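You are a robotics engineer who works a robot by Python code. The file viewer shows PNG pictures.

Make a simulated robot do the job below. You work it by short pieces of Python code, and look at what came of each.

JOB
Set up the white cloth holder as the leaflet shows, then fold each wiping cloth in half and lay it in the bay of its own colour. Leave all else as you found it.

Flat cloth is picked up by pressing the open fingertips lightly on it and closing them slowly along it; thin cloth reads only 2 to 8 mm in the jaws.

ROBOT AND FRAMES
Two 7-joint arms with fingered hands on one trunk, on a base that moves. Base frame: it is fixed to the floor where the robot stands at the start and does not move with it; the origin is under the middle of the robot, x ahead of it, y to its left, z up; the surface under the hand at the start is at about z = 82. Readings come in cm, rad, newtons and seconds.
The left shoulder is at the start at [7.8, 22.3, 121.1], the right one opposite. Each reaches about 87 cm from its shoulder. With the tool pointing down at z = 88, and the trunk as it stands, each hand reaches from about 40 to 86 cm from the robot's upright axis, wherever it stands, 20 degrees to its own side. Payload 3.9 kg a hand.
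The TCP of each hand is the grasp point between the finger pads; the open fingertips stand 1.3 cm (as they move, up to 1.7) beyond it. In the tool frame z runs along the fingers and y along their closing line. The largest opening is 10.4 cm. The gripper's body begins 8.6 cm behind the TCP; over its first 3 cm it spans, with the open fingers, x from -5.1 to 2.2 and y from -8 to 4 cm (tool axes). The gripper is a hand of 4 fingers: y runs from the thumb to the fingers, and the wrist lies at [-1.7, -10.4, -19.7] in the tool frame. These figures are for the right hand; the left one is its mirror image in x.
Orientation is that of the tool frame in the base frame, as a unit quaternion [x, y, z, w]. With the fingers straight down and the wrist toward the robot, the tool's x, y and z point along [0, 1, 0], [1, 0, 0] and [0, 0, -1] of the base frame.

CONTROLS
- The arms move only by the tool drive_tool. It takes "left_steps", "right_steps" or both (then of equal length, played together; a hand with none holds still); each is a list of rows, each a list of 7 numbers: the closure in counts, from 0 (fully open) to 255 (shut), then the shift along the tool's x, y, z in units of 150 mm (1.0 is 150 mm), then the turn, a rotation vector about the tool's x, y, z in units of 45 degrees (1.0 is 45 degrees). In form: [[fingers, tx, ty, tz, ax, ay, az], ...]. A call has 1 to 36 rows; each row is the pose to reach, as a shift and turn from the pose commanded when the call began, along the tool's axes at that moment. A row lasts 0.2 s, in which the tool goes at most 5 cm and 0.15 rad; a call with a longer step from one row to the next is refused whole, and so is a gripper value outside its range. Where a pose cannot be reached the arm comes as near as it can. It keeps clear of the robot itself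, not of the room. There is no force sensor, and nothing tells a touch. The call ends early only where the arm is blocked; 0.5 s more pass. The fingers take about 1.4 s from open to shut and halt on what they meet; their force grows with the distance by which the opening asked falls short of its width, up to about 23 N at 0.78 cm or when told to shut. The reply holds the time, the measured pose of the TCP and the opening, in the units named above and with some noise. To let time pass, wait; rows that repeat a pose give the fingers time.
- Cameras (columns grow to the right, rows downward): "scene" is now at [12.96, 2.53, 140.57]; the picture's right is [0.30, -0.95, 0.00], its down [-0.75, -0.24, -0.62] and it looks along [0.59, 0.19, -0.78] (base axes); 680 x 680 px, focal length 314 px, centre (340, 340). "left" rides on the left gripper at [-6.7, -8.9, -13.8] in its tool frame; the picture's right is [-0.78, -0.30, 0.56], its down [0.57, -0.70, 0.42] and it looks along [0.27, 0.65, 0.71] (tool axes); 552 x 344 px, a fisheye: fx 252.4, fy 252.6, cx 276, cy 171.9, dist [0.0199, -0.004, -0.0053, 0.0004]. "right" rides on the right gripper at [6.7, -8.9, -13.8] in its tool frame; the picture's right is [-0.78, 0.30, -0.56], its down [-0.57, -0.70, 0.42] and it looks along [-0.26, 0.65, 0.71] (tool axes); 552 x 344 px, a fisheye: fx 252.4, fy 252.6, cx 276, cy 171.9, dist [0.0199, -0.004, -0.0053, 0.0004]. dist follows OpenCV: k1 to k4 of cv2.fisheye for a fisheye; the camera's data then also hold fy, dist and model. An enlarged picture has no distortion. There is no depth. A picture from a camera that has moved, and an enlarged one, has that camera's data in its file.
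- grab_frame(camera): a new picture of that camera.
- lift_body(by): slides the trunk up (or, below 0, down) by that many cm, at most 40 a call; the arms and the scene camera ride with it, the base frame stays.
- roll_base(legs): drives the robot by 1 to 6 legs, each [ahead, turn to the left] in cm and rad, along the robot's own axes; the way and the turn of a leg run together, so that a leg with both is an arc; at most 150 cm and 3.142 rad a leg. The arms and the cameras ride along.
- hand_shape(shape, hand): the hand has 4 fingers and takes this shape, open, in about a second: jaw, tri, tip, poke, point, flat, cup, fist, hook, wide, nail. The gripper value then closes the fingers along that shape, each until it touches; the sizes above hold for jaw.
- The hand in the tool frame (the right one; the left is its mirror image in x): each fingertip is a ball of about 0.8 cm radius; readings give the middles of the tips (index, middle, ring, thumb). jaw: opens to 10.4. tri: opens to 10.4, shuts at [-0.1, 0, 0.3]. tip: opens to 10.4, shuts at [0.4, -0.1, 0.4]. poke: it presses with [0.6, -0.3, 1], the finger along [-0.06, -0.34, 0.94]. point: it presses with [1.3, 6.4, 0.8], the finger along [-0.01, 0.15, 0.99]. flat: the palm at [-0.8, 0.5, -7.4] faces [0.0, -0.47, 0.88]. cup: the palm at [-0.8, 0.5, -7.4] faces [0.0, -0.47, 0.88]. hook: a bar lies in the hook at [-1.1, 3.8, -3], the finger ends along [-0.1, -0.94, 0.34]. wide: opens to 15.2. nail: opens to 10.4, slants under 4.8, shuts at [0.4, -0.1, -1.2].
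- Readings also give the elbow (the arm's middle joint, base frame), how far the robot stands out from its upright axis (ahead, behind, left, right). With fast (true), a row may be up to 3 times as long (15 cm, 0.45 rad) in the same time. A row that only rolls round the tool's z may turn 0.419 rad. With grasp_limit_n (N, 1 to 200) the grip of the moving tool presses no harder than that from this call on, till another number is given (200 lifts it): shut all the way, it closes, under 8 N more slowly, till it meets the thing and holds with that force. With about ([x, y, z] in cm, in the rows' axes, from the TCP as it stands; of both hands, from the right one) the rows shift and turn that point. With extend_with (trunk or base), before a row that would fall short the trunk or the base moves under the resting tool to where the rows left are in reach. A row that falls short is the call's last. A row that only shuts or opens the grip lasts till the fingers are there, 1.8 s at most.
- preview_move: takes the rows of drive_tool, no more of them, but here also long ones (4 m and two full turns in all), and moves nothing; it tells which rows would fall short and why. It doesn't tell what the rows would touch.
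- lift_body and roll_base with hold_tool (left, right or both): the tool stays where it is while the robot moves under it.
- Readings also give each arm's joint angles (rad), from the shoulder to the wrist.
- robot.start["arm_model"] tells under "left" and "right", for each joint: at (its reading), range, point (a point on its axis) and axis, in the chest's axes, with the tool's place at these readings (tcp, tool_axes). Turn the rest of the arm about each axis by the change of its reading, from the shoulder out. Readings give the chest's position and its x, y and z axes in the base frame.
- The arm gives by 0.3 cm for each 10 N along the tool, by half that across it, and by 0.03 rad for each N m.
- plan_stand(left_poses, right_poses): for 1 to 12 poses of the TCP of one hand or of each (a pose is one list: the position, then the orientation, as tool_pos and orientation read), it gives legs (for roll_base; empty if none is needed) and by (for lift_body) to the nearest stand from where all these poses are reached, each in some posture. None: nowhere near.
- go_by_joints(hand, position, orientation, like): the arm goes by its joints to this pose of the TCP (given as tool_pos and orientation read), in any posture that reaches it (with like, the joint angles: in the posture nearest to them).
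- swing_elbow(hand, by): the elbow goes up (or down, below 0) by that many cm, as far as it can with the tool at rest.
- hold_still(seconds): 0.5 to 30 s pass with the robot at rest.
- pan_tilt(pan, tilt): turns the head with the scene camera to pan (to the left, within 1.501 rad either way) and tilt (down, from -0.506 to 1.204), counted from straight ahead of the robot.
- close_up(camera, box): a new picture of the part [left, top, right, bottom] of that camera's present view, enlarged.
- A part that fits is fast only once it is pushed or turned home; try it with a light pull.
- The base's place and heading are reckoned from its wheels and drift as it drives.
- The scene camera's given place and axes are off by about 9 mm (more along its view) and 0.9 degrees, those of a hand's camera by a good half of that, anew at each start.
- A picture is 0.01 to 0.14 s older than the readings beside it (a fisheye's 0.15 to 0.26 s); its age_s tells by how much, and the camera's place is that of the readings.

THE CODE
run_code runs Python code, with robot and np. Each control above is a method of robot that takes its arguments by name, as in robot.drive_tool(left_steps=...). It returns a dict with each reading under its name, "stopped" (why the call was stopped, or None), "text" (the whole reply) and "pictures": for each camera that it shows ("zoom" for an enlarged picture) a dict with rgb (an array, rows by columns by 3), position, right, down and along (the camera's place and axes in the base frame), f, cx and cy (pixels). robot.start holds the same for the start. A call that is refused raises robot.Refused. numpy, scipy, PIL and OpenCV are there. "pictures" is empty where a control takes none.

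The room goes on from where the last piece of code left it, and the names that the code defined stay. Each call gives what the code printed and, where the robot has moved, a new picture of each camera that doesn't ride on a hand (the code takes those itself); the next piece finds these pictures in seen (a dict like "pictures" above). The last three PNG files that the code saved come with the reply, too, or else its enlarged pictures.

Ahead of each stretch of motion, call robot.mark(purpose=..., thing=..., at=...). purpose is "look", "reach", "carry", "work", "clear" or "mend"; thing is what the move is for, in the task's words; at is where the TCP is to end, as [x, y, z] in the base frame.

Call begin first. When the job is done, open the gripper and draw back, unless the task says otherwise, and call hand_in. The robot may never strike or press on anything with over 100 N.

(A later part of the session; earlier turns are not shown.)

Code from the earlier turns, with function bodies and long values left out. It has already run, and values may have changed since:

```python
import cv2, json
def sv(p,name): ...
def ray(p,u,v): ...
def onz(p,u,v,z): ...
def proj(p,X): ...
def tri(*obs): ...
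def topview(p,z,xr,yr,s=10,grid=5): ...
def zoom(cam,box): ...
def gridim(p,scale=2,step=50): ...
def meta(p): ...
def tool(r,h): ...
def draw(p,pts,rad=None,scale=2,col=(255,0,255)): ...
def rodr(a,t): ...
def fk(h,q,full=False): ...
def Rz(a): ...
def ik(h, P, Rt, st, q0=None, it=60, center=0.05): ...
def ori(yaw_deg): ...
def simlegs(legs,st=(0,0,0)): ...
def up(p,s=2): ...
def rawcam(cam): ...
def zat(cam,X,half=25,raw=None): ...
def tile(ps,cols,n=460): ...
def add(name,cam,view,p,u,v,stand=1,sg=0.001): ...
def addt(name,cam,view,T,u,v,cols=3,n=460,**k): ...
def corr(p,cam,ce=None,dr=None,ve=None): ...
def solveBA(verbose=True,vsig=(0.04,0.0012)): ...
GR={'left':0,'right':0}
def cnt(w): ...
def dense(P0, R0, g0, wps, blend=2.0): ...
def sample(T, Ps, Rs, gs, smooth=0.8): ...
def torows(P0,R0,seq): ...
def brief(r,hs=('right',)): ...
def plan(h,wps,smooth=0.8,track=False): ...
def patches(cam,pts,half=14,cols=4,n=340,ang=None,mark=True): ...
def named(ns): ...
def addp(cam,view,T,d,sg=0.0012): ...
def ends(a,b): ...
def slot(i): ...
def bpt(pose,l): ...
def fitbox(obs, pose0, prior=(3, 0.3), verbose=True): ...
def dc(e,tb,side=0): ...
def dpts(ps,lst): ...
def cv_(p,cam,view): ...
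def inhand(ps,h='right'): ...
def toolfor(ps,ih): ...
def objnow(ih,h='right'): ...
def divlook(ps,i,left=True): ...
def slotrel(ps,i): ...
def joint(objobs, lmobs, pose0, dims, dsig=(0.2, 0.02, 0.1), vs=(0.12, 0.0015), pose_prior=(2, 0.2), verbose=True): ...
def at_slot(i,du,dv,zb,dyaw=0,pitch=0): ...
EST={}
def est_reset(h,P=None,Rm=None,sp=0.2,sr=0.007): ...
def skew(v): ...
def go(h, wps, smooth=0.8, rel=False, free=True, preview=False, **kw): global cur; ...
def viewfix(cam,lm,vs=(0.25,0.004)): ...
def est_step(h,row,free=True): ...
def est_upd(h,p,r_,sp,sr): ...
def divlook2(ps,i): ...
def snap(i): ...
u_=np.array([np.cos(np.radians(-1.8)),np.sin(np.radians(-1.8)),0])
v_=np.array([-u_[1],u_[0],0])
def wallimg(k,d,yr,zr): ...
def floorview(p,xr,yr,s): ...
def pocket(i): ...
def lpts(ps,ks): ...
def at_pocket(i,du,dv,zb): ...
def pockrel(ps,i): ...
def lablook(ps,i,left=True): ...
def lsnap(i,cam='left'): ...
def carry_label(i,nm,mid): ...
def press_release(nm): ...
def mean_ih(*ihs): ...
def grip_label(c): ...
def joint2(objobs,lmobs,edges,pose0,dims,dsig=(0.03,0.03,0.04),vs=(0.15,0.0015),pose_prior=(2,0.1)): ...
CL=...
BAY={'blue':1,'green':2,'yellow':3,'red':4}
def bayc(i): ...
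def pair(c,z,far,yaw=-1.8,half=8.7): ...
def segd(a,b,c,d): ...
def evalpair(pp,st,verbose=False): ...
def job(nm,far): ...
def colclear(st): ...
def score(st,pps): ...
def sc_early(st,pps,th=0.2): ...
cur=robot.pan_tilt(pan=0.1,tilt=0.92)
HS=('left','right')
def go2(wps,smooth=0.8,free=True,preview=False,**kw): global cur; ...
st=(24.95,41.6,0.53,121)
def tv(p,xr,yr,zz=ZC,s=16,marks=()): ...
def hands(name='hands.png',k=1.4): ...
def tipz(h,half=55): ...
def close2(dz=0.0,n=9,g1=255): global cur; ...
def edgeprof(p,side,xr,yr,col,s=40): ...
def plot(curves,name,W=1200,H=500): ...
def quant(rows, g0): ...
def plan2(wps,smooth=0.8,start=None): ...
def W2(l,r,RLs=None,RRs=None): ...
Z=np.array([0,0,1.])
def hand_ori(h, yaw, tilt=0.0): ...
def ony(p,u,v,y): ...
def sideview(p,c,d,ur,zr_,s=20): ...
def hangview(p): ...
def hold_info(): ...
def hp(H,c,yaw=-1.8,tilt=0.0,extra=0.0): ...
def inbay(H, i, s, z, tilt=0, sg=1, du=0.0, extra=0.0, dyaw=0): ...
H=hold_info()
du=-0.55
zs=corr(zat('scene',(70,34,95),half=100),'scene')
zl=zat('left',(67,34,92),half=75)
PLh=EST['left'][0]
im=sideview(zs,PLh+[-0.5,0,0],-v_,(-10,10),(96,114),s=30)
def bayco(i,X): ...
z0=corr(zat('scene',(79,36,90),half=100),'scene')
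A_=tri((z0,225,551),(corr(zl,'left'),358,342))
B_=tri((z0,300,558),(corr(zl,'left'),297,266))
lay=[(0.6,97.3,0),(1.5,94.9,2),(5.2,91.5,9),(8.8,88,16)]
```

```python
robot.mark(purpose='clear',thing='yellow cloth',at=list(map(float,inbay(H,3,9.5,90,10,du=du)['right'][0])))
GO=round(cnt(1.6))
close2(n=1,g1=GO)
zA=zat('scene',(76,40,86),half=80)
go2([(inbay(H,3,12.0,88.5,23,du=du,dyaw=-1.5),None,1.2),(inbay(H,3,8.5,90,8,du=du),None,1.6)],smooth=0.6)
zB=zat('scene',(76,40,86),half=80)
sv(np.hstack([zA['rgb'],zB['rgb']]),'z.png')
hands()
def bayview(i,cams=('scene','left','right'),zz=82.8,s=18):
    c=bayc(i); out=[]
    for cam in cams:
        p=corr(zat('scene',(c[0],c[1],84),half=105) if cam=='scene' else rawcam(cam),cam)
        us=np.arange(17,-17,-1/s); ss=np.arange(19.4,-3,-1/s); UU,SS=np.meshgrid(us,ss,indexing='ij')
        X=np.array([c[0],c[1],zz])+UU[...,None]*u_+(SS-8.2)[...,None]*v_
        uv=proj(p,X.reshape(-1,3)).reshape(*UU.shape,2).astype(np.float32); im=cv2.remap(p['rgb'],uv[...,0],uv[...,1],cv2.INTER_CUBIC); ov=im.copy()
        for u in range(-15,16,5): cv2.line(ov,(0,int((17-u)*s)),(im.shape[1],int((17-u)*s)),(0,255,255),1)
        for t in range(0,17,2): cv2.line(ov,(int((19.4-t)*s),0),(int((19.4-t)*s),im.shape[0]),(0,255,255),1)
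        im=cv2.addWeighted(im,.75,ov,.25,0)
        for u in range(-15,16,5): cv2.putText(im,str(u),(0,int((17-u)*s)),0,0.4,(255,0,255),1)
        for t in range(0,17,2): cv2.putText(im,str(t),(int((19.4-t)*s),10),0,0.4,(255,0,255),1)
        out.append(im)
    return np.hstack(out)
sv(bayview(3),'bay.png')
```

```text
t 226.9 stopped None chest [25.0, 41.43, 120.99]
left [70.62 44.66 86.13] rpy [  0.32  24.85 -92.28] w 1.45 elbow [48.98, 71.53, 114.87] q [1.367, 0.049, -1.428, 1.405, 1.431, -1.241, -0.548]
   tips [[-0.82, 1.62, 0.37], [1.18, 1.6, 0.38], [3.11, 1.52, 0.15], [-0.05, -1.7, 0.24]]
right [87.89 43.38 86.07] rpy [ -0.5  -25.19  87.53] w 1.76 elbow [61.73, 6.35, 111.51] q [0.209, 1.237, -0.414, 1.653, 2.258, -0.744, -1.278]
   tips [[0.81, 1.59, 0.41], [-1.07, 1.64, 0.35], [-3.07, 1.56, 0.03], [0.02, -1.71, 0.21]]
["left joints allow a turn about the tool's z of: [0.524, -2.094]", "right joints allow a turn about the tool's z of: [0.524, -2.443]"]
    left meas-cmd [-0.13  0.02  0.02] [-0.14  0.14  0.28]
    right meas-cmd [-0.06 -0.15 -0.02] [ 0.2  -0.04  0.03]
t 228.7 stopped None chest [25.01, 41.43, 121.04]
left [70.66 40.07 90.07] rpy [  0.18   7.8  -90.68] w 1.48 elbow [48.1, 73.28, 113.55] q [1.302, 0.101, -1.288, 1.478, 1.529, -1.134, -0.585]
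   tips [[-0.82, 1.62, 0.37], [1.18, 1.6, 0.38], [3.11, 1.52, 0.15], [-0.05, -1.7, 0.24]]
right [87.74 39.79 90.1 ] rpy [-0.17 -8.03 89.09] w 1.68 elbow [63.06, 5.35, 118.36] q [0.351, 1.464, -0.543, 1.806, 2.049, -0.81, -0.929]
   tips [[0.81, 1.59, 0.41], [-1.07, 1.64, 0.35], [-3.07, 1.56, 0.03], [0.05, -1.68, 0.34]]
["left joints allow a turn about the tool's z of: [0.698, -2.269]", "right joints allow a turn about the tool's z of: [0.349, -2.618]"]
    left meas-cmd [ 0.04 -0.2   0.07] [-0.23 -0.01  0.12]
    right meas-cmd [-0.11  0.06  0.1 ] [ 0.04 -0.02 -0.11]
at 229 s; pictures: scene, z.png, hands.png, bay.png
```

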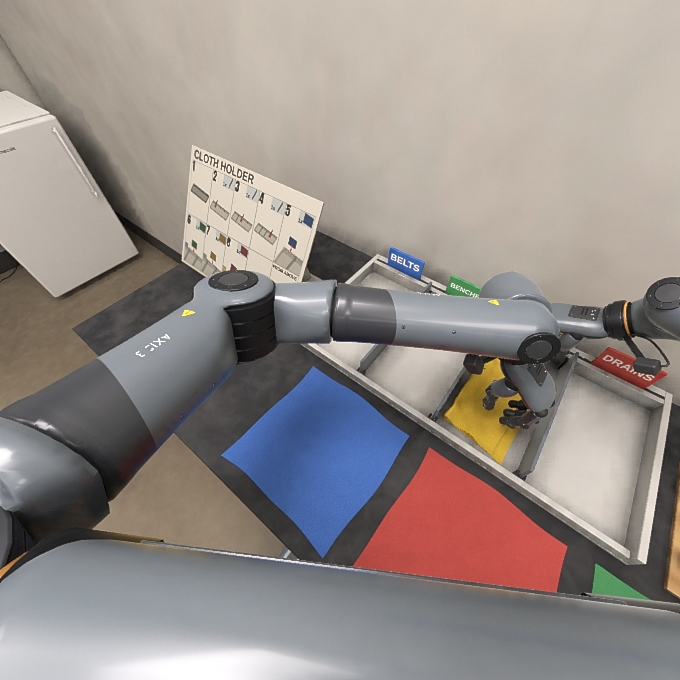

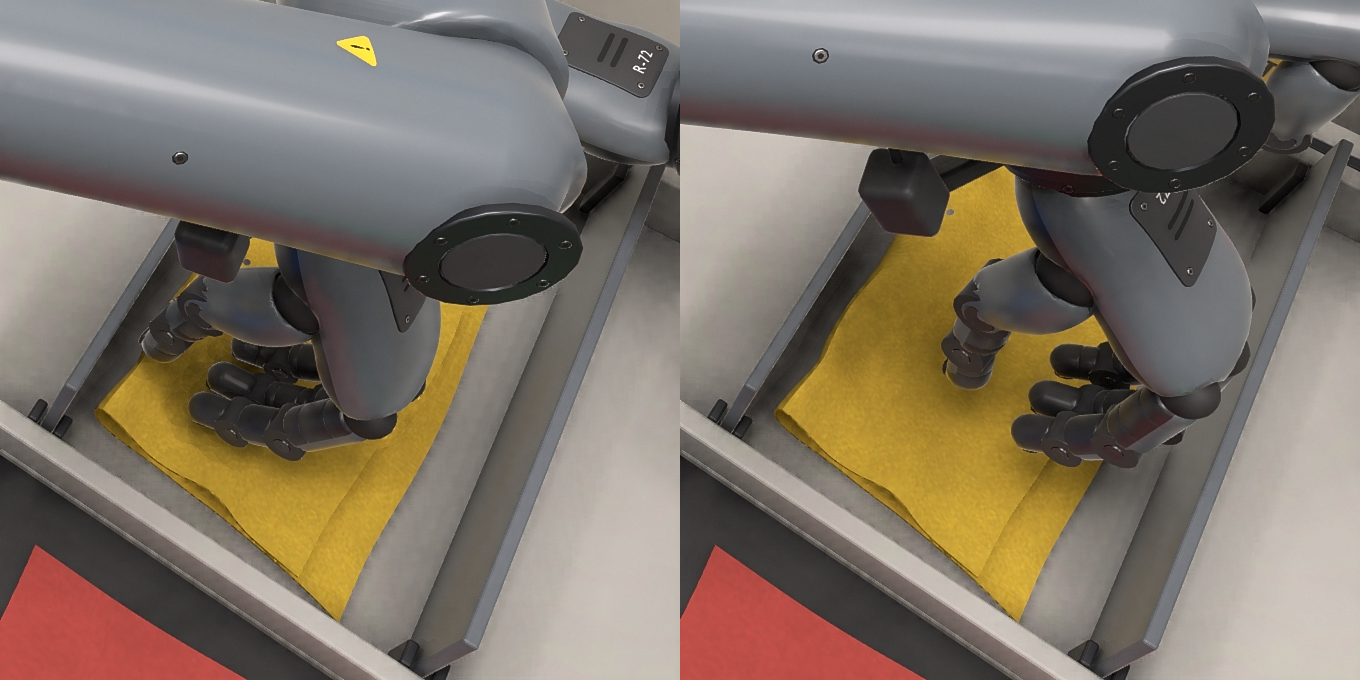

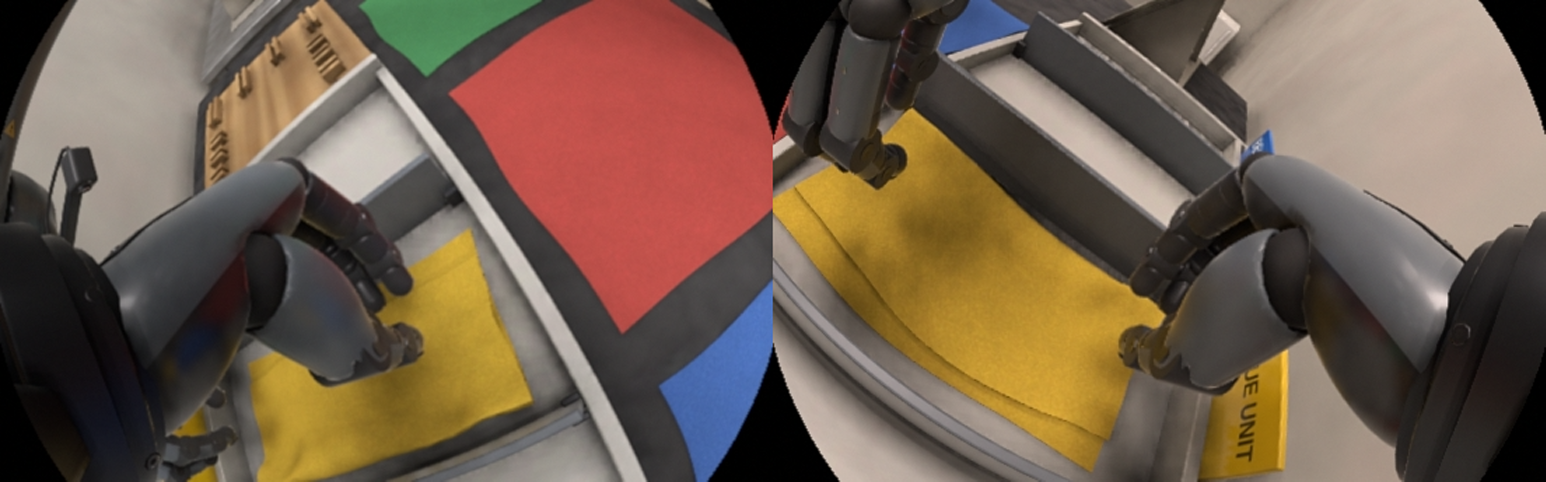

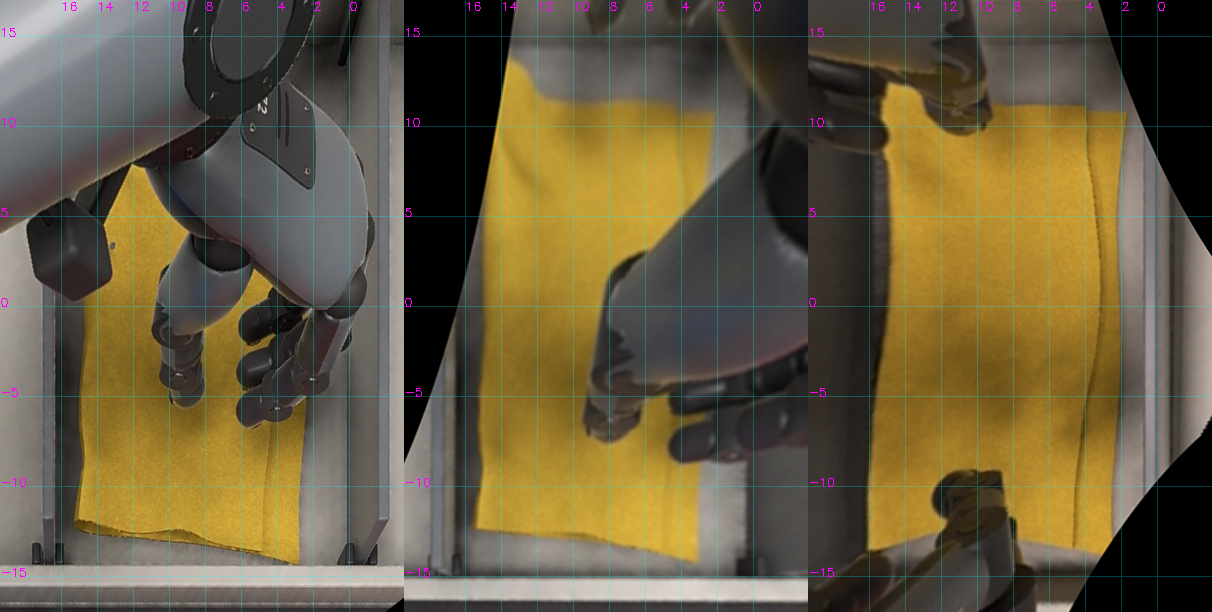

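```python
import time
def Hnom(far): return dict(far=far,D=17.2,ly=0,R={'left':ori(-90),'right':ori(90)})
def pickposes(nm,far): return [pair(CL[nm],83,far,-3.3),pair(CL[nm],104,far,-3.3)]
def placeposes(nm,far,sg):
    Hn=Hnom(far); return [inbay(Hn,BAY[nm],3,104.5,0,sg,-0.5),inbay(Hn,BAY[nm],12.3,86,24,sg,-0.5)]
def sc(poses,st): 
    m=9
    for pp in poses:
        m=min(m,evalpair(pp,st))
        if m<-0.3: break
    return m
t0=time.time()
s0=(24.95,41.6,0.53)
print('place from here', {(nm,far,sg):round(sc(placeposes(nm,far,sg),s0+(121,)),2) for nm in ('blue','green','red') for far in ('right',) for sg in (1,-1)}, time.time()-t0)
for d in (-14,-18,-22,-26,-30):
    print(d,[ (a,round(sc(pickposes('blue','right'),tuple(simlegs([(d,a)],s0))+(121,)),2)) for a in (-0.4,-0.2,0,0.2)])
print(time.time()-t0)
```

```text
place from here {('blue', 'right', 1): np.float64(0.45), ('blue', 'right', -1): np.float64(0.33), ('green', 'right', 1): np.float64(0.61), ('green', 'right', -1): np.float64(0.52), ('red', 'right', 1): np.float64(-7.88), ('red', 'right', -1): np.float64(-0.17)} 0.5089929103851318
-14 [(-0.4, np.float64(0.02)), (-0.2, np.float64(0.12)), (0, np.float64(0.26)), (0.2, np.float64(0.3))]
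-18 [(-0.4, np.float64(0.15)), (-0.2, np.float64(0.26)), (0, np.float64(0.41)), (0.2, np.float64(0.45))]
-22 [(-0.4, np.float64(0.28)), (-0.2, np.float64(0.41)), (0, np.float64(0.44)), (0.2, np.float64(0.41))]
-26 [(-0.4, np.float64(0.2)), (-0.2, np.float64(0.44)), (0, np.float64(0.41)), (0.2, np.float64(0.37))]
-30 [(-0.4, np.float64(-5.75)), (-0.2, np.float64(0.11)), (0, np.float64(0.37)), (0.2, np.float64(0.31))]
1.2457551956176758
at 229 s; pictures: none, as the robot has not moved
```

```python
t0=time.time()
def search(st0,poses,ds,as_,thr=0.3,top=6):
    out=[]
    for d in ds:
        for a in as_:
            s=simlegs([(d,a)],st0); st_=tuple(s)+(121,)
            if colclear(st_)<4.5: continue
            m=sc(poses,st_)
            if m>thr: out.append((abs(d)+25*abs(a),d,round(a,2),round(m,2),s.round(2)))
    return sorted(out,key=lambda r:r[0])[:top]
print('blue place from back', search(simlegs([(-18,0)],s0),placeposes('blue','right',1),range(0,22,3),[0]))
ds=range(-36,1,4); as_=np.arange(-1.6,0.01,0.2)
for nm in ('red','green'):
    for far in ('left','right'):
        print(nm,far); 
        for r in search(s0,pickposes(nm,far),ds,as_,0.25): print('   ',r)
print(time.time()-t0)
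```

```text
blue place from back [(15, 15, 0, np.float64(0.32), array([22.36, 40.08,  0.53]))]
red left
    (np.float64(47.00000000000001), -32, np.float64(-0.6), np.float64(0.38), array([-5.74, 34.41, -0.07]))
    (np.float64(48.00000000000001), -28, np.float64(-0.8), np.float64(0.38), array([-2.08, 38.07, -0.27]))
    (np.float64(49.00000000000001), -24, np.float64(-1.0), np.float64(0.38), array([ 1.95, 40.91, -0.47]))
    (np.float64(51.00000000000001), -36, np.float64(-0.6), np.float64(0.53), array([-9.58, 33.52, -0.07]))
    (np.float64(52.00000000000001), -32, np.float64(-0.8), np.float64(0.54), array([-5.94, 37.56, -0.27]))
    (np.float64(53.00000000000001), -28, np.float64(-1.0), np.float64(0.54), array([-1.89, 40.79, -0.47]))
red right
    (np.float64(28.00000000000001), -28, np.float64(-0.0), np.float64(0.36), array([ 0.79, 27.45,  0.53]))
    (np.float64(29.00000000000001), -24, np.float64(-0.2), np.float64(0.27), array([ 3.17, 31.61,  0.33]))
    (np.float64(32.000000000000014), -32, np.float64(-0.0), np.float64(0.51), array([-2.66, 25.42,  0.53]))
    (np.float64(33.00000000000001), -28, np.float64(-0.2), np.float64(0.4), array([-0.46, 29.95,  0.33]))
    (np.float64(36.000000000000014), -36, np.float64(-0.0), np.float64(0.59), array([-6.11, 23.4 ,  0.53]))
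    (np.float64(37.00000000000001), -32, np.float64(-0.2), np.float64(0.54), array([-4.09, 28.28,  0.33]))
green left
    (np.float64(38.0), -8, np.float64(-1.2), np.float64(0.27), array([17.44, 42.13, -0.67]))
    (np.float64(39.0), -4, np.float64(-1.4), np.float64(0.26), array([21.32, 42.22, -0.87]))
    (np.float64(40.00000000000001), -20, np.float64(-0.8), np.float64(0.28), array([ 5.64, 39.08, -0.27]))
    (np.float64(41.00000000000001), -16, np.float64(-1.0), np.float64(0.33), array([ 9.62, 41.14, -0.47]))
    (np.float64(42.0), -12, np.float64(-1.2), np.float64(0.38), array([13.68, 42.39, -0.67]))
    (np.float64(43.0), -8, np.float64(-1.4), np.float64(0.34), array([17.69, 42.85, -0.87]))
green right
    (np.float64(23.000000000000007), -8, np.float64(-0.6), np.float64(0.31), array([17.28, 39.8 , -0.07]))
    (np.float64(24.000000000000007), -4, np.float64(-0.8), np.float64(0.38), array([21.09, 41.1 , -0.27]))
    (np.float64(25.000000000000007), 0, np.float64(-1.0), np.float64(0.4), array([24.95, 41.6 , -0.47]))
    (np.float64(26.000000000000007), -16, np.float64(-0.4), np.float64(0.25), array([ 9.91, 36.45,  0.13]))
    (np.float64(27.000000000000007), -12, np.float64(-0.6), np.float64(0.35), array([13.44, 38.91, -0.07]))
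    (np.float64(28.000000000000007), -8, np.float64(-0.8), np.float64(0.45), array([17.23, 40.59, -0.27]))
9.9381263256073
at 229 s; pictures: none, as the robot has not moved
```

```python
back=18; sh=np.array([np.cos(0.53),np.sin(0.53),0])*back
G2=round(cnt(6.0)); RL,RR=hand_ori('left',-3.3,0.5),hand_ori('right',-3.3,0.3)
tL=np.array([40.5,64.6,92.0]); tR=np.array([57.7,63.5,92.0])
Hn=Hnom('right')
wp=[(inbay(Hn,3,9.5,94,2,du=-1.2),None,2.2),(W2([62,58,96],[79.2,57,96],RL,RR),G2,4.2),(W2(tL+sh+2*Z,tR+sh+2*Z),None,4.0)]
seq=go2(wp,smooth=1.0,preview=True)
print([round(evalpair({h:seq[h][k][:2] for h in HS},st),2) for k in range(0,len(seq['left']),2)])
robot.mark(purpose='reach',thing='blue cloth',at=[57.7,63.5,83.2])
go2(wp,smooth=1.0)
sv(bayview(3,('scene',)),'bay.png')
```

```text
15 every row is in reach
left fingertips at the last pose, as now bent (base frame): [[55.1, 72.1, 93.7], [57.0, 72.0, 93.7], [59.0, 71.9, 94.0], [56.1, 75.4, 93.7]]
right fingertips at the last pose, as now bent (base frame): [[72.6, 74.3, 93.6], [74.5, 74.2, 93.6], [76.5, 74.0, 94.0], [73.2, 70.9, 93.7]]
[np.float64(0.48), np.float64(0.53), np.float64(0.56), np.float64(0.48), np.float64(0.47), np.float64(0.44), np.float64(0.45), np.float64(0.46)]
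t 232.0 stopped None chest [25.03, 41.46, 121.03]
left [55.98 73.79 93.94] rpy [  0.13  -0.57 -93.21] w 6.04 elbow [24.03, 93.18, 116.32] q [0.864, 1.154, -0.881, 2.056, 1.984, -1.349, -1.197]
   tips [[-1.03, 3.74, 0.46], [1.03, 3.71, 0.39], [3.29, 3.72, 0.14], [0.0, -3.88, 0.35]]
right [73.36 72.58 93.76] rpy [-0.11 -0.23 86.68] w 5.8 elbow [70.45, 27.06, 111.44] q [0.97, 0.733, -1.037, 1.833, 1.052, -1.005, 0.244]
   tips [[0.99, 3.71, 0.44], [-1.08, 3.73, 0.31], [-3.26, 3.75, 0.04], [-0.02, -3.9, 0.27]]
["left joints allow a turn about the tool's z of: [2.443, -2.618]", "right joints allow a turn about the tool's z of: [1.745, -1.92]"]
    left meas-cmd [-0.05  0.09 -0.06] [-0.08 -0.13  0.09]
    right meas-cmd [ 0.13 -0.02 -0.24] [-0.07 -0.1  -0.02]
at 232 s; pictures: scene, bay.png
```

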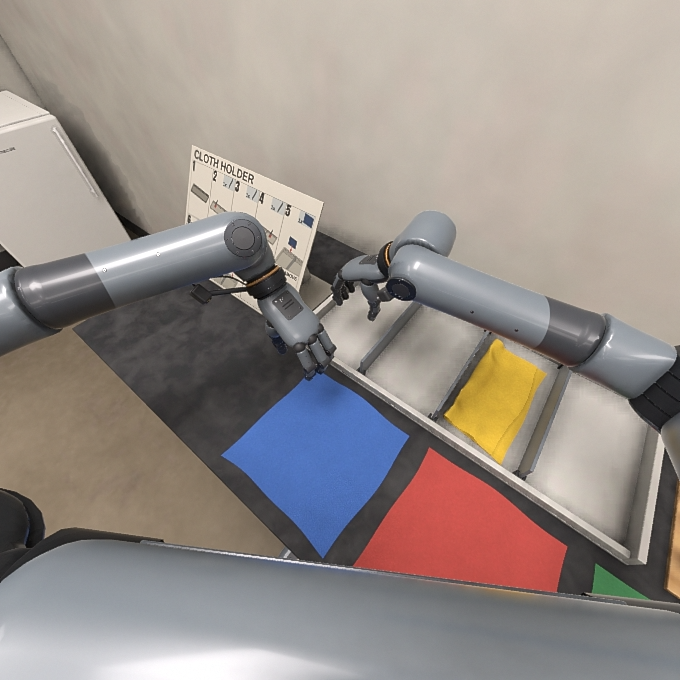

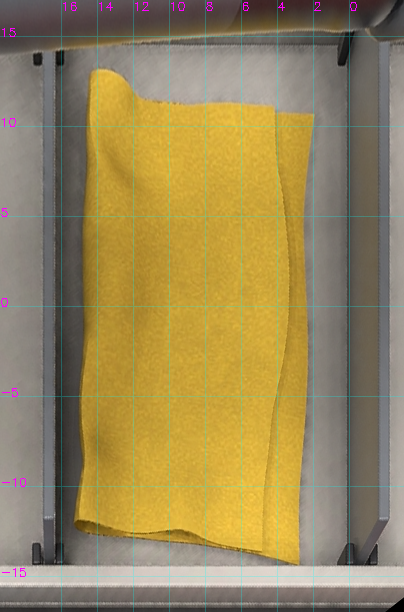

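```python
BASE=np.array([24.97,41.6,0.531])
def roll(legs):
    global cur,BASE,st
    cur=robot.roll_base(legs=[list(map(float,l)) for l in legs]); brief(cur,HS)
    nb=np.array(cur['robot x, y, heading'],float); print('base',nb,'planned',simlegs(legs,BASE))
    Rd=Rz(nb[2]-BASE[2])
    for h in HS:
        P,Rm,C=EST[h]; P=Rd@(P-[BASE[0],BASE[1],0])+[nb[0],nb[1],0]
        EST[h]=[P,Rd@Rm,C+np.diag([0.3**2,0.3**2,0.05**2,0.001**2,0.001**2,0.005**2])]
        print('  ',h,'meas-pred',tool(cur,h)[0]-P); est_upd(h,*tool(cur,h),0.2,0.005)
    BASE=nb; st=tuple(nb)+(121,)
roll([(-18,0)])
zq=corr(zat('scene',(48.7,63.8,82),half=100),'scene')
mk=[EST[h][0] for h in HS]
sv(np.hstack([tv(zq,(32,67),(47,81),marks=mk),tv(corr(rawcam('right'),'right'),(32,67),(47,81),marks=mk),tv(corr(rawcam('left'),'left'),(32,67),(47,81),marks=mk)]),'top.png')
```

```text
t 234.1 stopped None chest [9.78, 32.4, 121.0]
left [40.88 64.44 93.93] rpy [ -0.1   -0.46 -93.67] w 6.04 elbow [9.21, 84.14, 116.02] q [0.864, 1.152, -0.883, 2.058, 1.983, -1.349, -1.194]
   tips [[-1.03, 3.74, 0.46], [1.03, 3.71, 0.39], [3.29, 3.72, 0.14], [0.0, -3.88, 0.35]]
right [58.33 63.39 93.66] rpy [-0.1  -0.35 86.56] w 5.8 elbow [55.49, 17.66, 111.11] q [0.97, 0.731, -1.037, 1.831, 1.052, -1.005, 0.244]
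   tips [[0.99, 3.71, 0.44], [-1.08, 3.73, 0.31], [-3.26, 3.75, 0.04], [-0.02, -3.9, 0.27]]
base [ 9.46 32.82  0.53] planned [ 9.45 32.48  0.53]
   left meas-pred [ 0.24 -0.37 -0.06]
   right meas-pred [ 0.47 -0.24 -0.3 ]
at 234 s; pictures: scene, top.png
```

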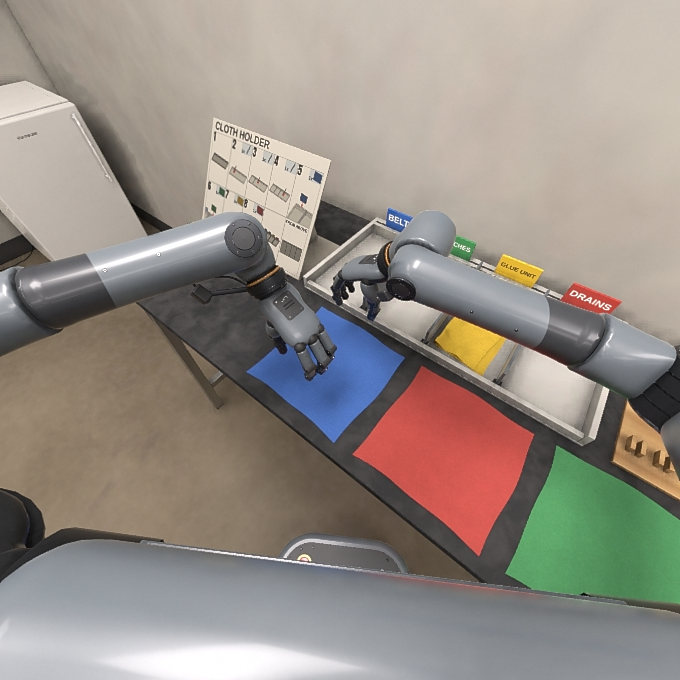

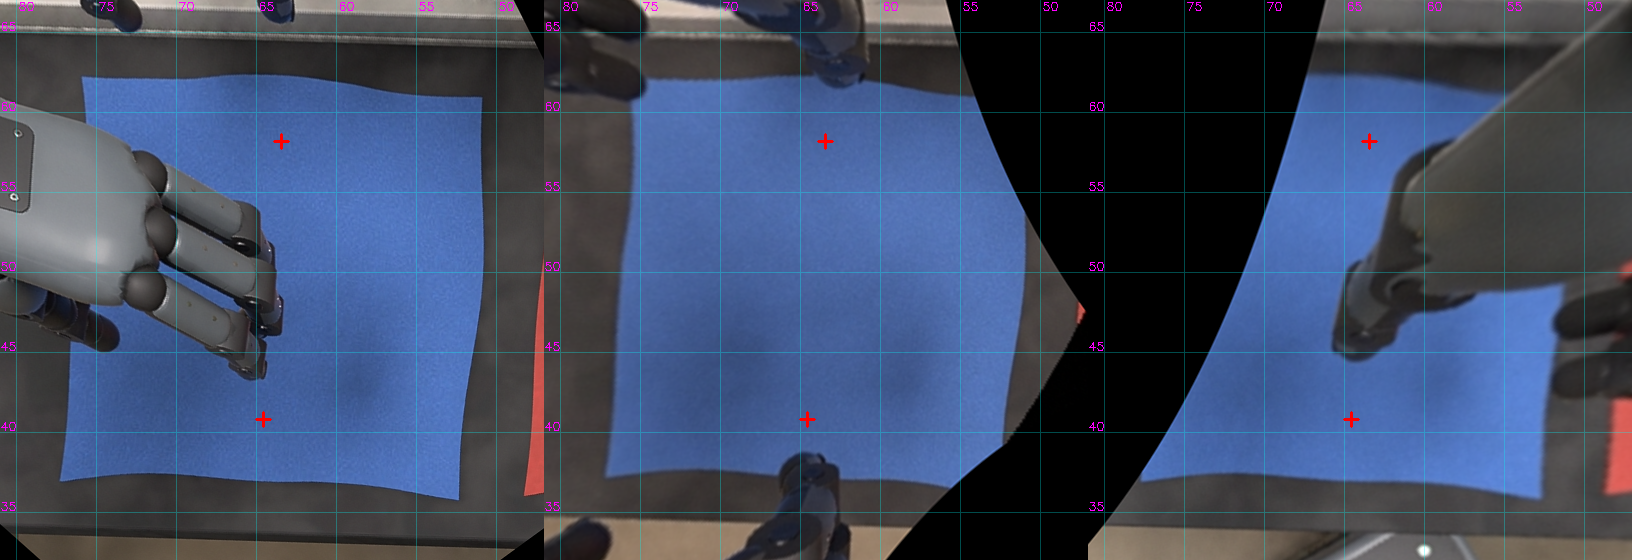

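```python
PL=np.array([40.7,64.9,83.2]); PR=np.array([57.9,63.8,83.2])
go2([(W2(PL+1.0*Z,PR+1.0*Z,RL,RR),None,2.6),(W2(PL,PR),None,0.4)],smooth=0.7,free=False)
robot.mark(purpose='work',thing='blue cloth',at=list(map(float,PR)))
close2(n=7,g1=G2+63)
def pinchview(c,zprev=None):
    zq=corr(zat('scene',(c[0],c[1],82),half=100),'scene'); mk=[EST[h][0] for h in HS]; xr=(round(c[0]-17),round(c[0]+18)); yr=(round(c[1]-17),round(c[1]+17))
    sv(np.hstack([tv(zq,xr,yr,marks=mk),tv(corr(rawcam('right'),'right'),xr,yr,marks=mk),tv(corr(rawcam('left'),'left'),xr,yr,marks=mk)]),'top.png')
    sv(np.hstack([tipz('left',80),tipz('right',80)]),'tips.png')
pinchview((49,64))
```

```text
t 236.3 stopped None chest [9.71, 32.36, 121.0]
left [40.64 64.75 83.39] rpy [  0.01  -0.46 -93.67] w 6.04 elbow [9.38, 82.92, 111.37] q [0.74, 1.035, -1.0, 1.923, 1.806, -1.253, -1.326]
   tips [[-1.03, 3.74, 0.46], [1.03, 3.71, 0.39], [3.29, 3.72, 0.14], [0.0, -3.88, 0.35]]
right [58.08 63.75 83.35] rpy [-0.22 -0.46 86.56] w 5.79 elbow [52.93, 18.51, 106.65] q [0.85, 0.625, -1.138, 1.662, 0.906, -0.836, 0.194]
   tips [[0.99, 3.71, 0.44], [-1.04, 3.73, 0.43], [-3.26, 3.75, 0.04], [-0.02, -3.9, 0.27]]
["left joints allow a turn about the tool's z of: [2.443, -3.316]", "right joints allow a turn about the tool's z of: [1.571, -1.396]"]
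    left meas-cmd [-0.06 -0.15  0.19] [ 0.04 -0.02 -0.37]
    right meas-cmd [ 0.18 -0.05  0.15] [ 0.15 -0.22 -0.14]
t 240.7 stopped None chest [9.7, 32.37, 120.99]
left [40.63 64.76 83.39] rpy [ -0.1   -0.35 -93.67] w 3.32 elbow [9.38, 82.92, 111.37] q [0.74, 1.035, -1.0, 1.923, 1.806, -1.253, -1.326]
   tips [[-0.84, 2.36, 0.35], [1.11, 2.42, 0.41], [3.18, 2.34, 0.12], [0.01, -2.48, 0.2]]
right [57.97 63.74 83.25] rpy [-0.22 -0.24 86.45] w 3.34 elbow [52.93, 18.51, 106.65] q [0.852, 0.623, -1.138, 1.662, 0.909, -0.84, 0.194]
   tips [[0.85, 2.39, 0.39], [-1.08, 2.41, 0.4], [-3.17, 2.42, -0.01], [-0.06, -2.3, 0.21]]
["left joints allow a turn about the tool's z of: [2.443, -3.316]", "right joints allow a turn about the tool's z of: [1.571, -1.396]"]
    left meas-cmd [-0.07 -0.14  0.19] [ 0.16  0.09 -0.37]
    right meas-cmd [ 0.07 -0.06  0.05] [-0.08 -0.22 -0.25]
at 241 s; pictures: scene, top.png, tips.png
```

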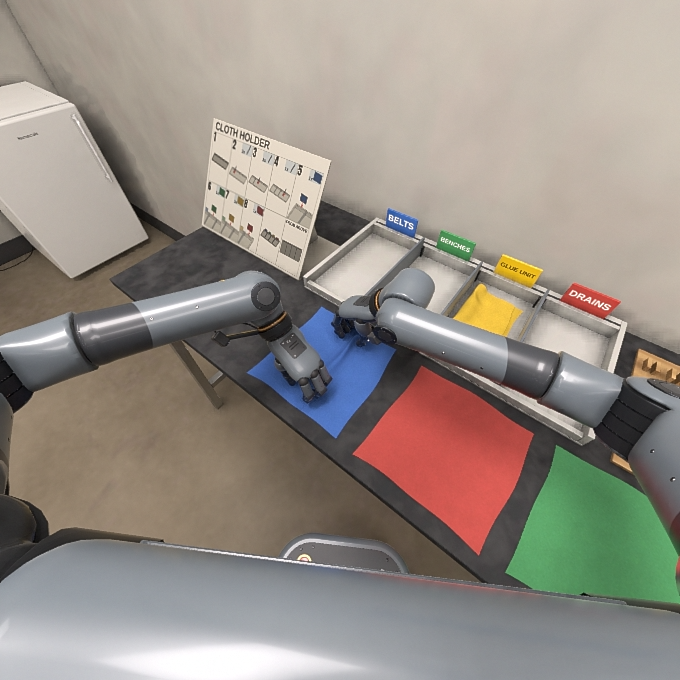

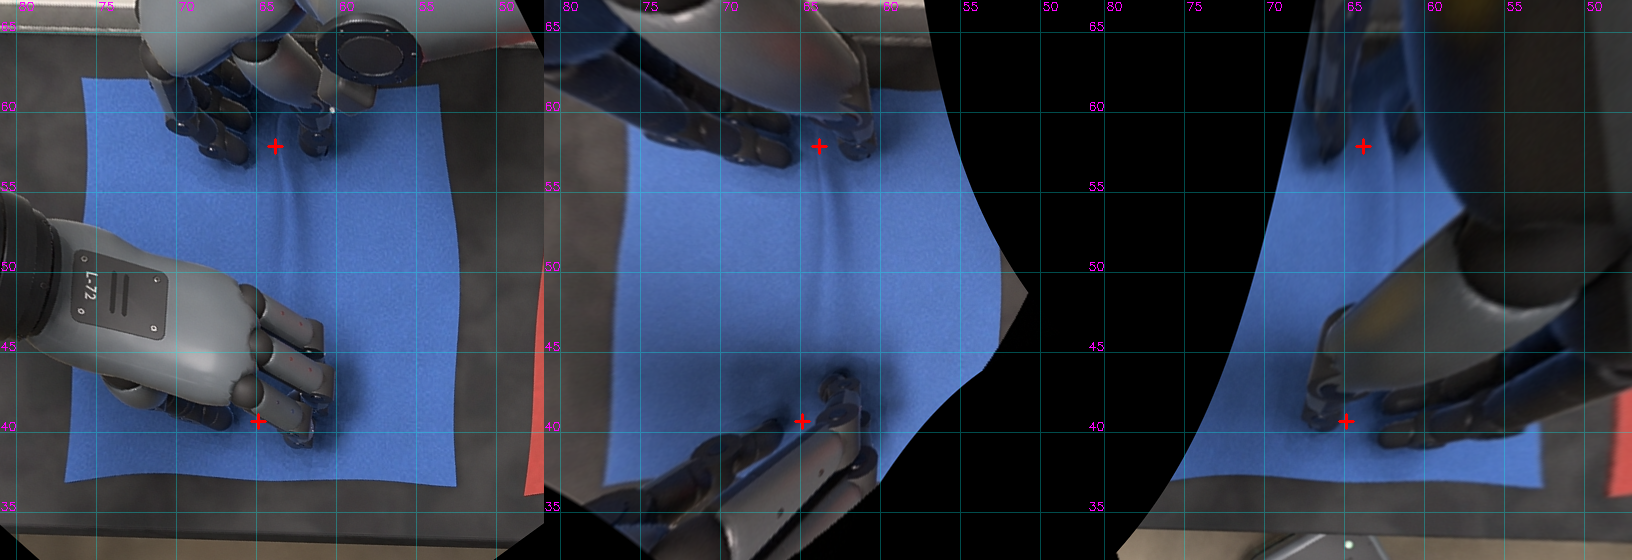

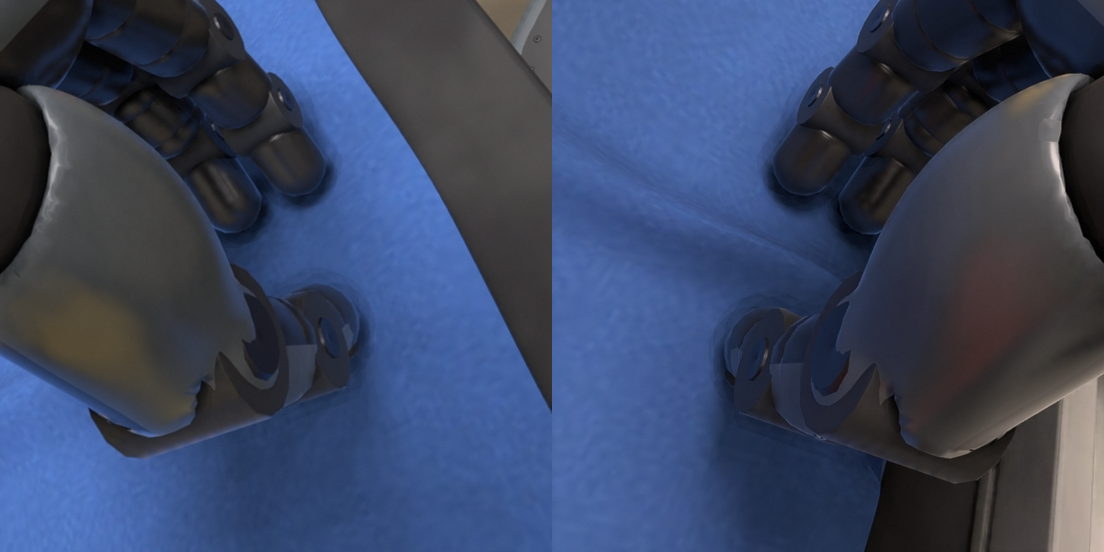

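```python
robot.mark(purpose='mend',thing='blue cloth',at=[40.7,64.6,83.3])
RL=hand_ori('left',-3.3,0.8); PL=np.array([40.7,64.6,83.3]); G7=round(cnt(7.0))
go2([({'left':(PL+0.5*Z,RL)},None,0.6),({'left':(PL+0.6*Z,RL)},{'left':G7},1),({'left':(PL+0.55*Z,RL)},None,1,1.5),({'left':(PL,RL)},None,0.35)],smooth=0.3,free=False)
def closeh(g1,n,shift=None,**kw):
    # g1: {hand: final count}; shift: {hand: base-frame shift made while closing}
    global cur
    rows={}
    for h in HS:
        gs=np.linspace(GR[h],g1.get(h,GR[h]),n+1)[1:]; d=EST[h][1].T@np.array((shift or {}).get(h,[0,0,0]),float)/15
        rows[h]=[[float(round(g))]+list(map(float,d*(k+1)/n))+[0,0,0] for k,g in enumerate(gs)]
    cur=robot.drive_tool(left_steps=rows['left'],right_steps=rows['right'],**kw); brief(cur,HS)
    for h in HS: GR[h]=rows[h][-1][0]; est_step(h,rows[h][-1],False)
robot.mark(purpose='work',thing='blue cloth',at=list(map(float,PL)))
closeh({'left':G7+77},7)
pinchview((49,64))
```

```text
t 244.0 stopped None chest [9.72, 32.41, 121.0]
left [40.66 64.5  83.27] rpy [  0.01  -0.46 -93.67] w 6.67 elbow [9.85, 82.99, 111.21] q [0.75, 1.035, -1.014, 1.927, 1.808, -1.243, -1.321]
   tips [[-1.2, 4.19, 0.43], [1.1, 4.24, 0.43], [3.35, 4.31, 0.06], [-0.02, -4.26, 0.16]]
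right [57.9  63.86 83.36] rpy [-0.21 -0.58 86.68] w 3.45 elbow [53.31, 18.85, 106.73] q [0.852, 0.621, -1.138, 1.66, 0.909, -0.838, 0.194]
   tips [[0.9, 2.39, 0.39], [-1.08, 2.41, 0.4], [-3.14, 2.58, -0.02], [0.0, -2.63, 0.29]]
["left joints allow a turn about the tool's z of: [1.92, -3.316]", "right joints allow a turn about the tool's z of: [1.571, -1.396]"]
    left meas-cmd [-0.04 -0.1  -0.03] [ 0.34 -0.04 -0.37]
    right meas-cmd [0.   0.06 0.16] [ 0.27 -0.23 -0.02]
t 245.9 stopped None chest [9.71, 32.41, 121.0]
left [40.64 64.5  83.28] rpy [  0.01  -0.46 -93.67] w 3.74 elbow [9.49, 82.7, 111.57] q [0.75, 1.035, -1.012, 1.927, 1.808, -1.243, -1.321]
   tips [[-1.0, 2.58, 0.34], [1.17, 2.68, 0.35], [3.2, 2.68, 0.08], [-0.04, -2.71, 0.25]]
right [57.88 63.85 83.35] rpy [-0.21 -0.58 86.68] w 3.45 elbow [53.31, 18.85, 106.73] q [0.852, 0.621, -1.138, 1.66, 0.909, -0.838, 0.194]
   tips [[0.9, 2.39, 0.39], [-1.08, 2.41, 0.4], [-3.14, 2.58, -0.02], [0.0, -2.63, 0.29]]
["left joints allow a turn about the tool's z of: [1.92, -3.316]", "right joints allow a turn about the tool's z of: [1.571, -1.396]"]
    left meas-cmd [-0.06 -0.1  -0.02] [ 0.34 -0.04 -0.37]
    right meas-cmd [-0.02  0.05  0.15] [ 0.27 -0.23 -0.02]
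at 246 s; pictures: scene, top.png, tips.png
```

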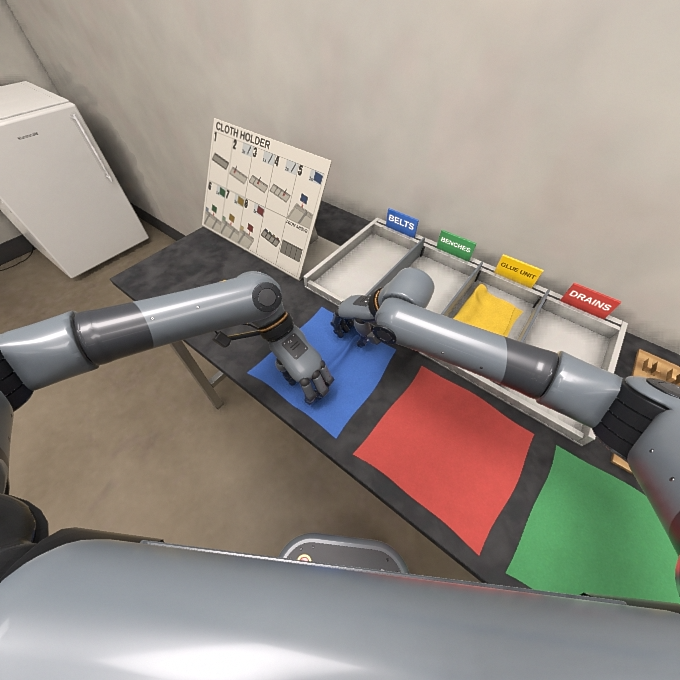

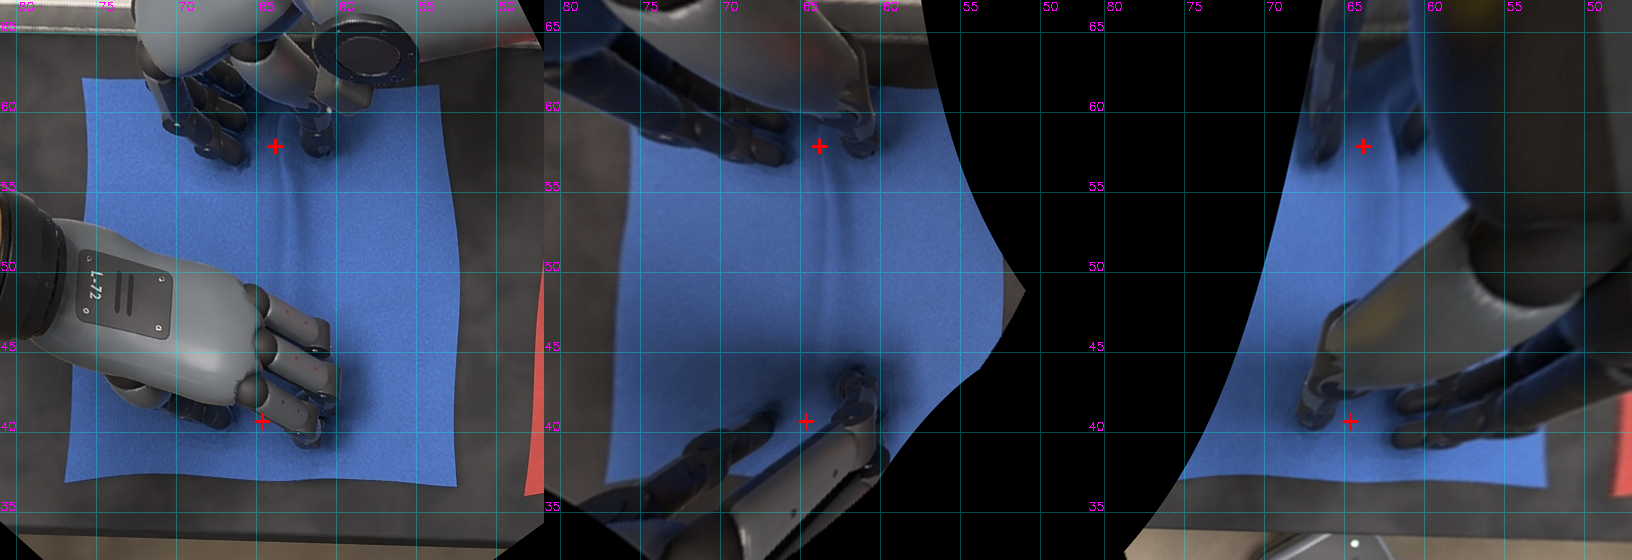

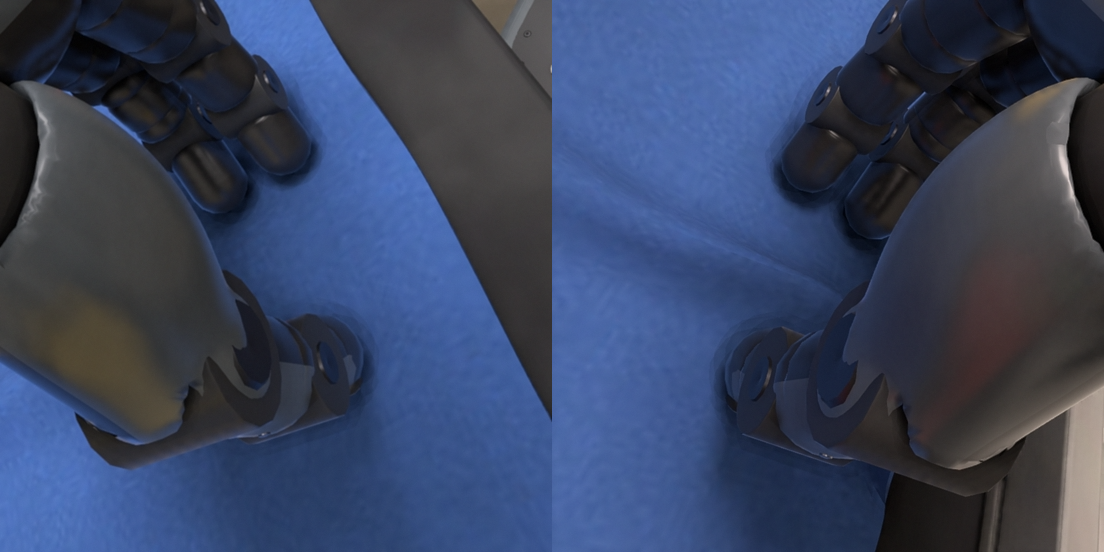

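```python
robot.mark(purpose='mend',thing='blue cloth',at=[40.7,64.6,83.0])
RL=hand_ori('left',-3.3,1.0); PL=np.array([40.7,64.6,83.0]); G7=round(cnt(7.4))
go2([({'left':(PL+0.9*Z,RL)},{'left':G7},1),({'left':(PL+0.85*Z,RL)},None,1,1.5),({'left':(PL,RL)},None,0.35)],smooth=0.3,free=False)
robot.mark(purpose='work',thing='blue cloth',at=list(map(float,PL)))
closeh({'left':G7+81},9)
pinchview((49,64))
```

```text
t 247.8 stopped None chest [9.68, 32.38, 121.01]
left [40.77 64.39 83.23] rpy [  0.03  -1.03 -93.32] w 7.33 elbow [9.67, 82.71, 111.53] q [0.745, 1.03, -1.009, 1.916, 1.815, -1.244, -1.325]
   tips [[-1.1, 4.44, 0.43], [1.12, 4.5, 0.37], [3.3, 4.44, 0.09], [0.01, -4.69, 0.26]]
right [57.89 63.81 83.35] rpy [-0.21 -0.58 86.68] w 3.48 elbow [53.31, 18.85, 106.73] q [0.852, 0.621, -1.138, 1.66, 0.909, -0.838, 0.194]
   tips [[0.9, 2.39, 0.39], [-1.1, 2.49, 0.42], [-3.14, 2.58, -0.02], [0.0, -2.63, 0.29]]
["left joints allow a turn about the tool's z of: [1.92, -3.316]", "right joints allow a turn about the tool's z of: [1.571, -1.396]"]
    left meas-cmd [ 0.07 -0.21  0.23] [-0.03 -0.03 -0.02]
    right meas-cmd [-0.01  0.01  0.15] [ 0.27 -0.23 -0.02]
t 252.5 stopped None chest [9.68, 32.37, 121.0]
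left [40.8  64.41 83.32] rpy [ -0.2   -1.15 -93.32] w 2.78 elbow [9.77, 82.58, 111.54] q [0.745, 1.026, -1.009, 1.911, 1.817, -1.244, -1.328]
   tips [[-0.82, 1.84, 0.4], [1.06, 2.08, 0.26], [3.1, 1.83, 0.09], [-0.12, -1.47, 0.09]]
right [57.92 63.88 83.32] rpy [-0.22 -0.46 86.56] w 3.43 elbow [53.31, 18.85, 106.73] q [0.852, 0.621, -1.138, 1.66, 0.909, -0.838, 0.194]
   tips [[0.9, 2.39, 0.39], [-1.1, 2.49, 0.42], [-3.14, 2.58, -0.02], [0.0, -2.63, 0.29]]
["left joints allow a turn about the tool's z of: [1.92, -3.316]", "right joints allow a turn about the tool's z of: [1.571, -1.396]"]
    left meas-cmd [ 0.1  -0.19  0.32] [-0.14  0.2  -0.02]
    right meas-cmd [0.02 0.08 0.12] [ 0.15 -0.22 -0.14]
at 253 s; pictures: scene, top.png, tips.png
```

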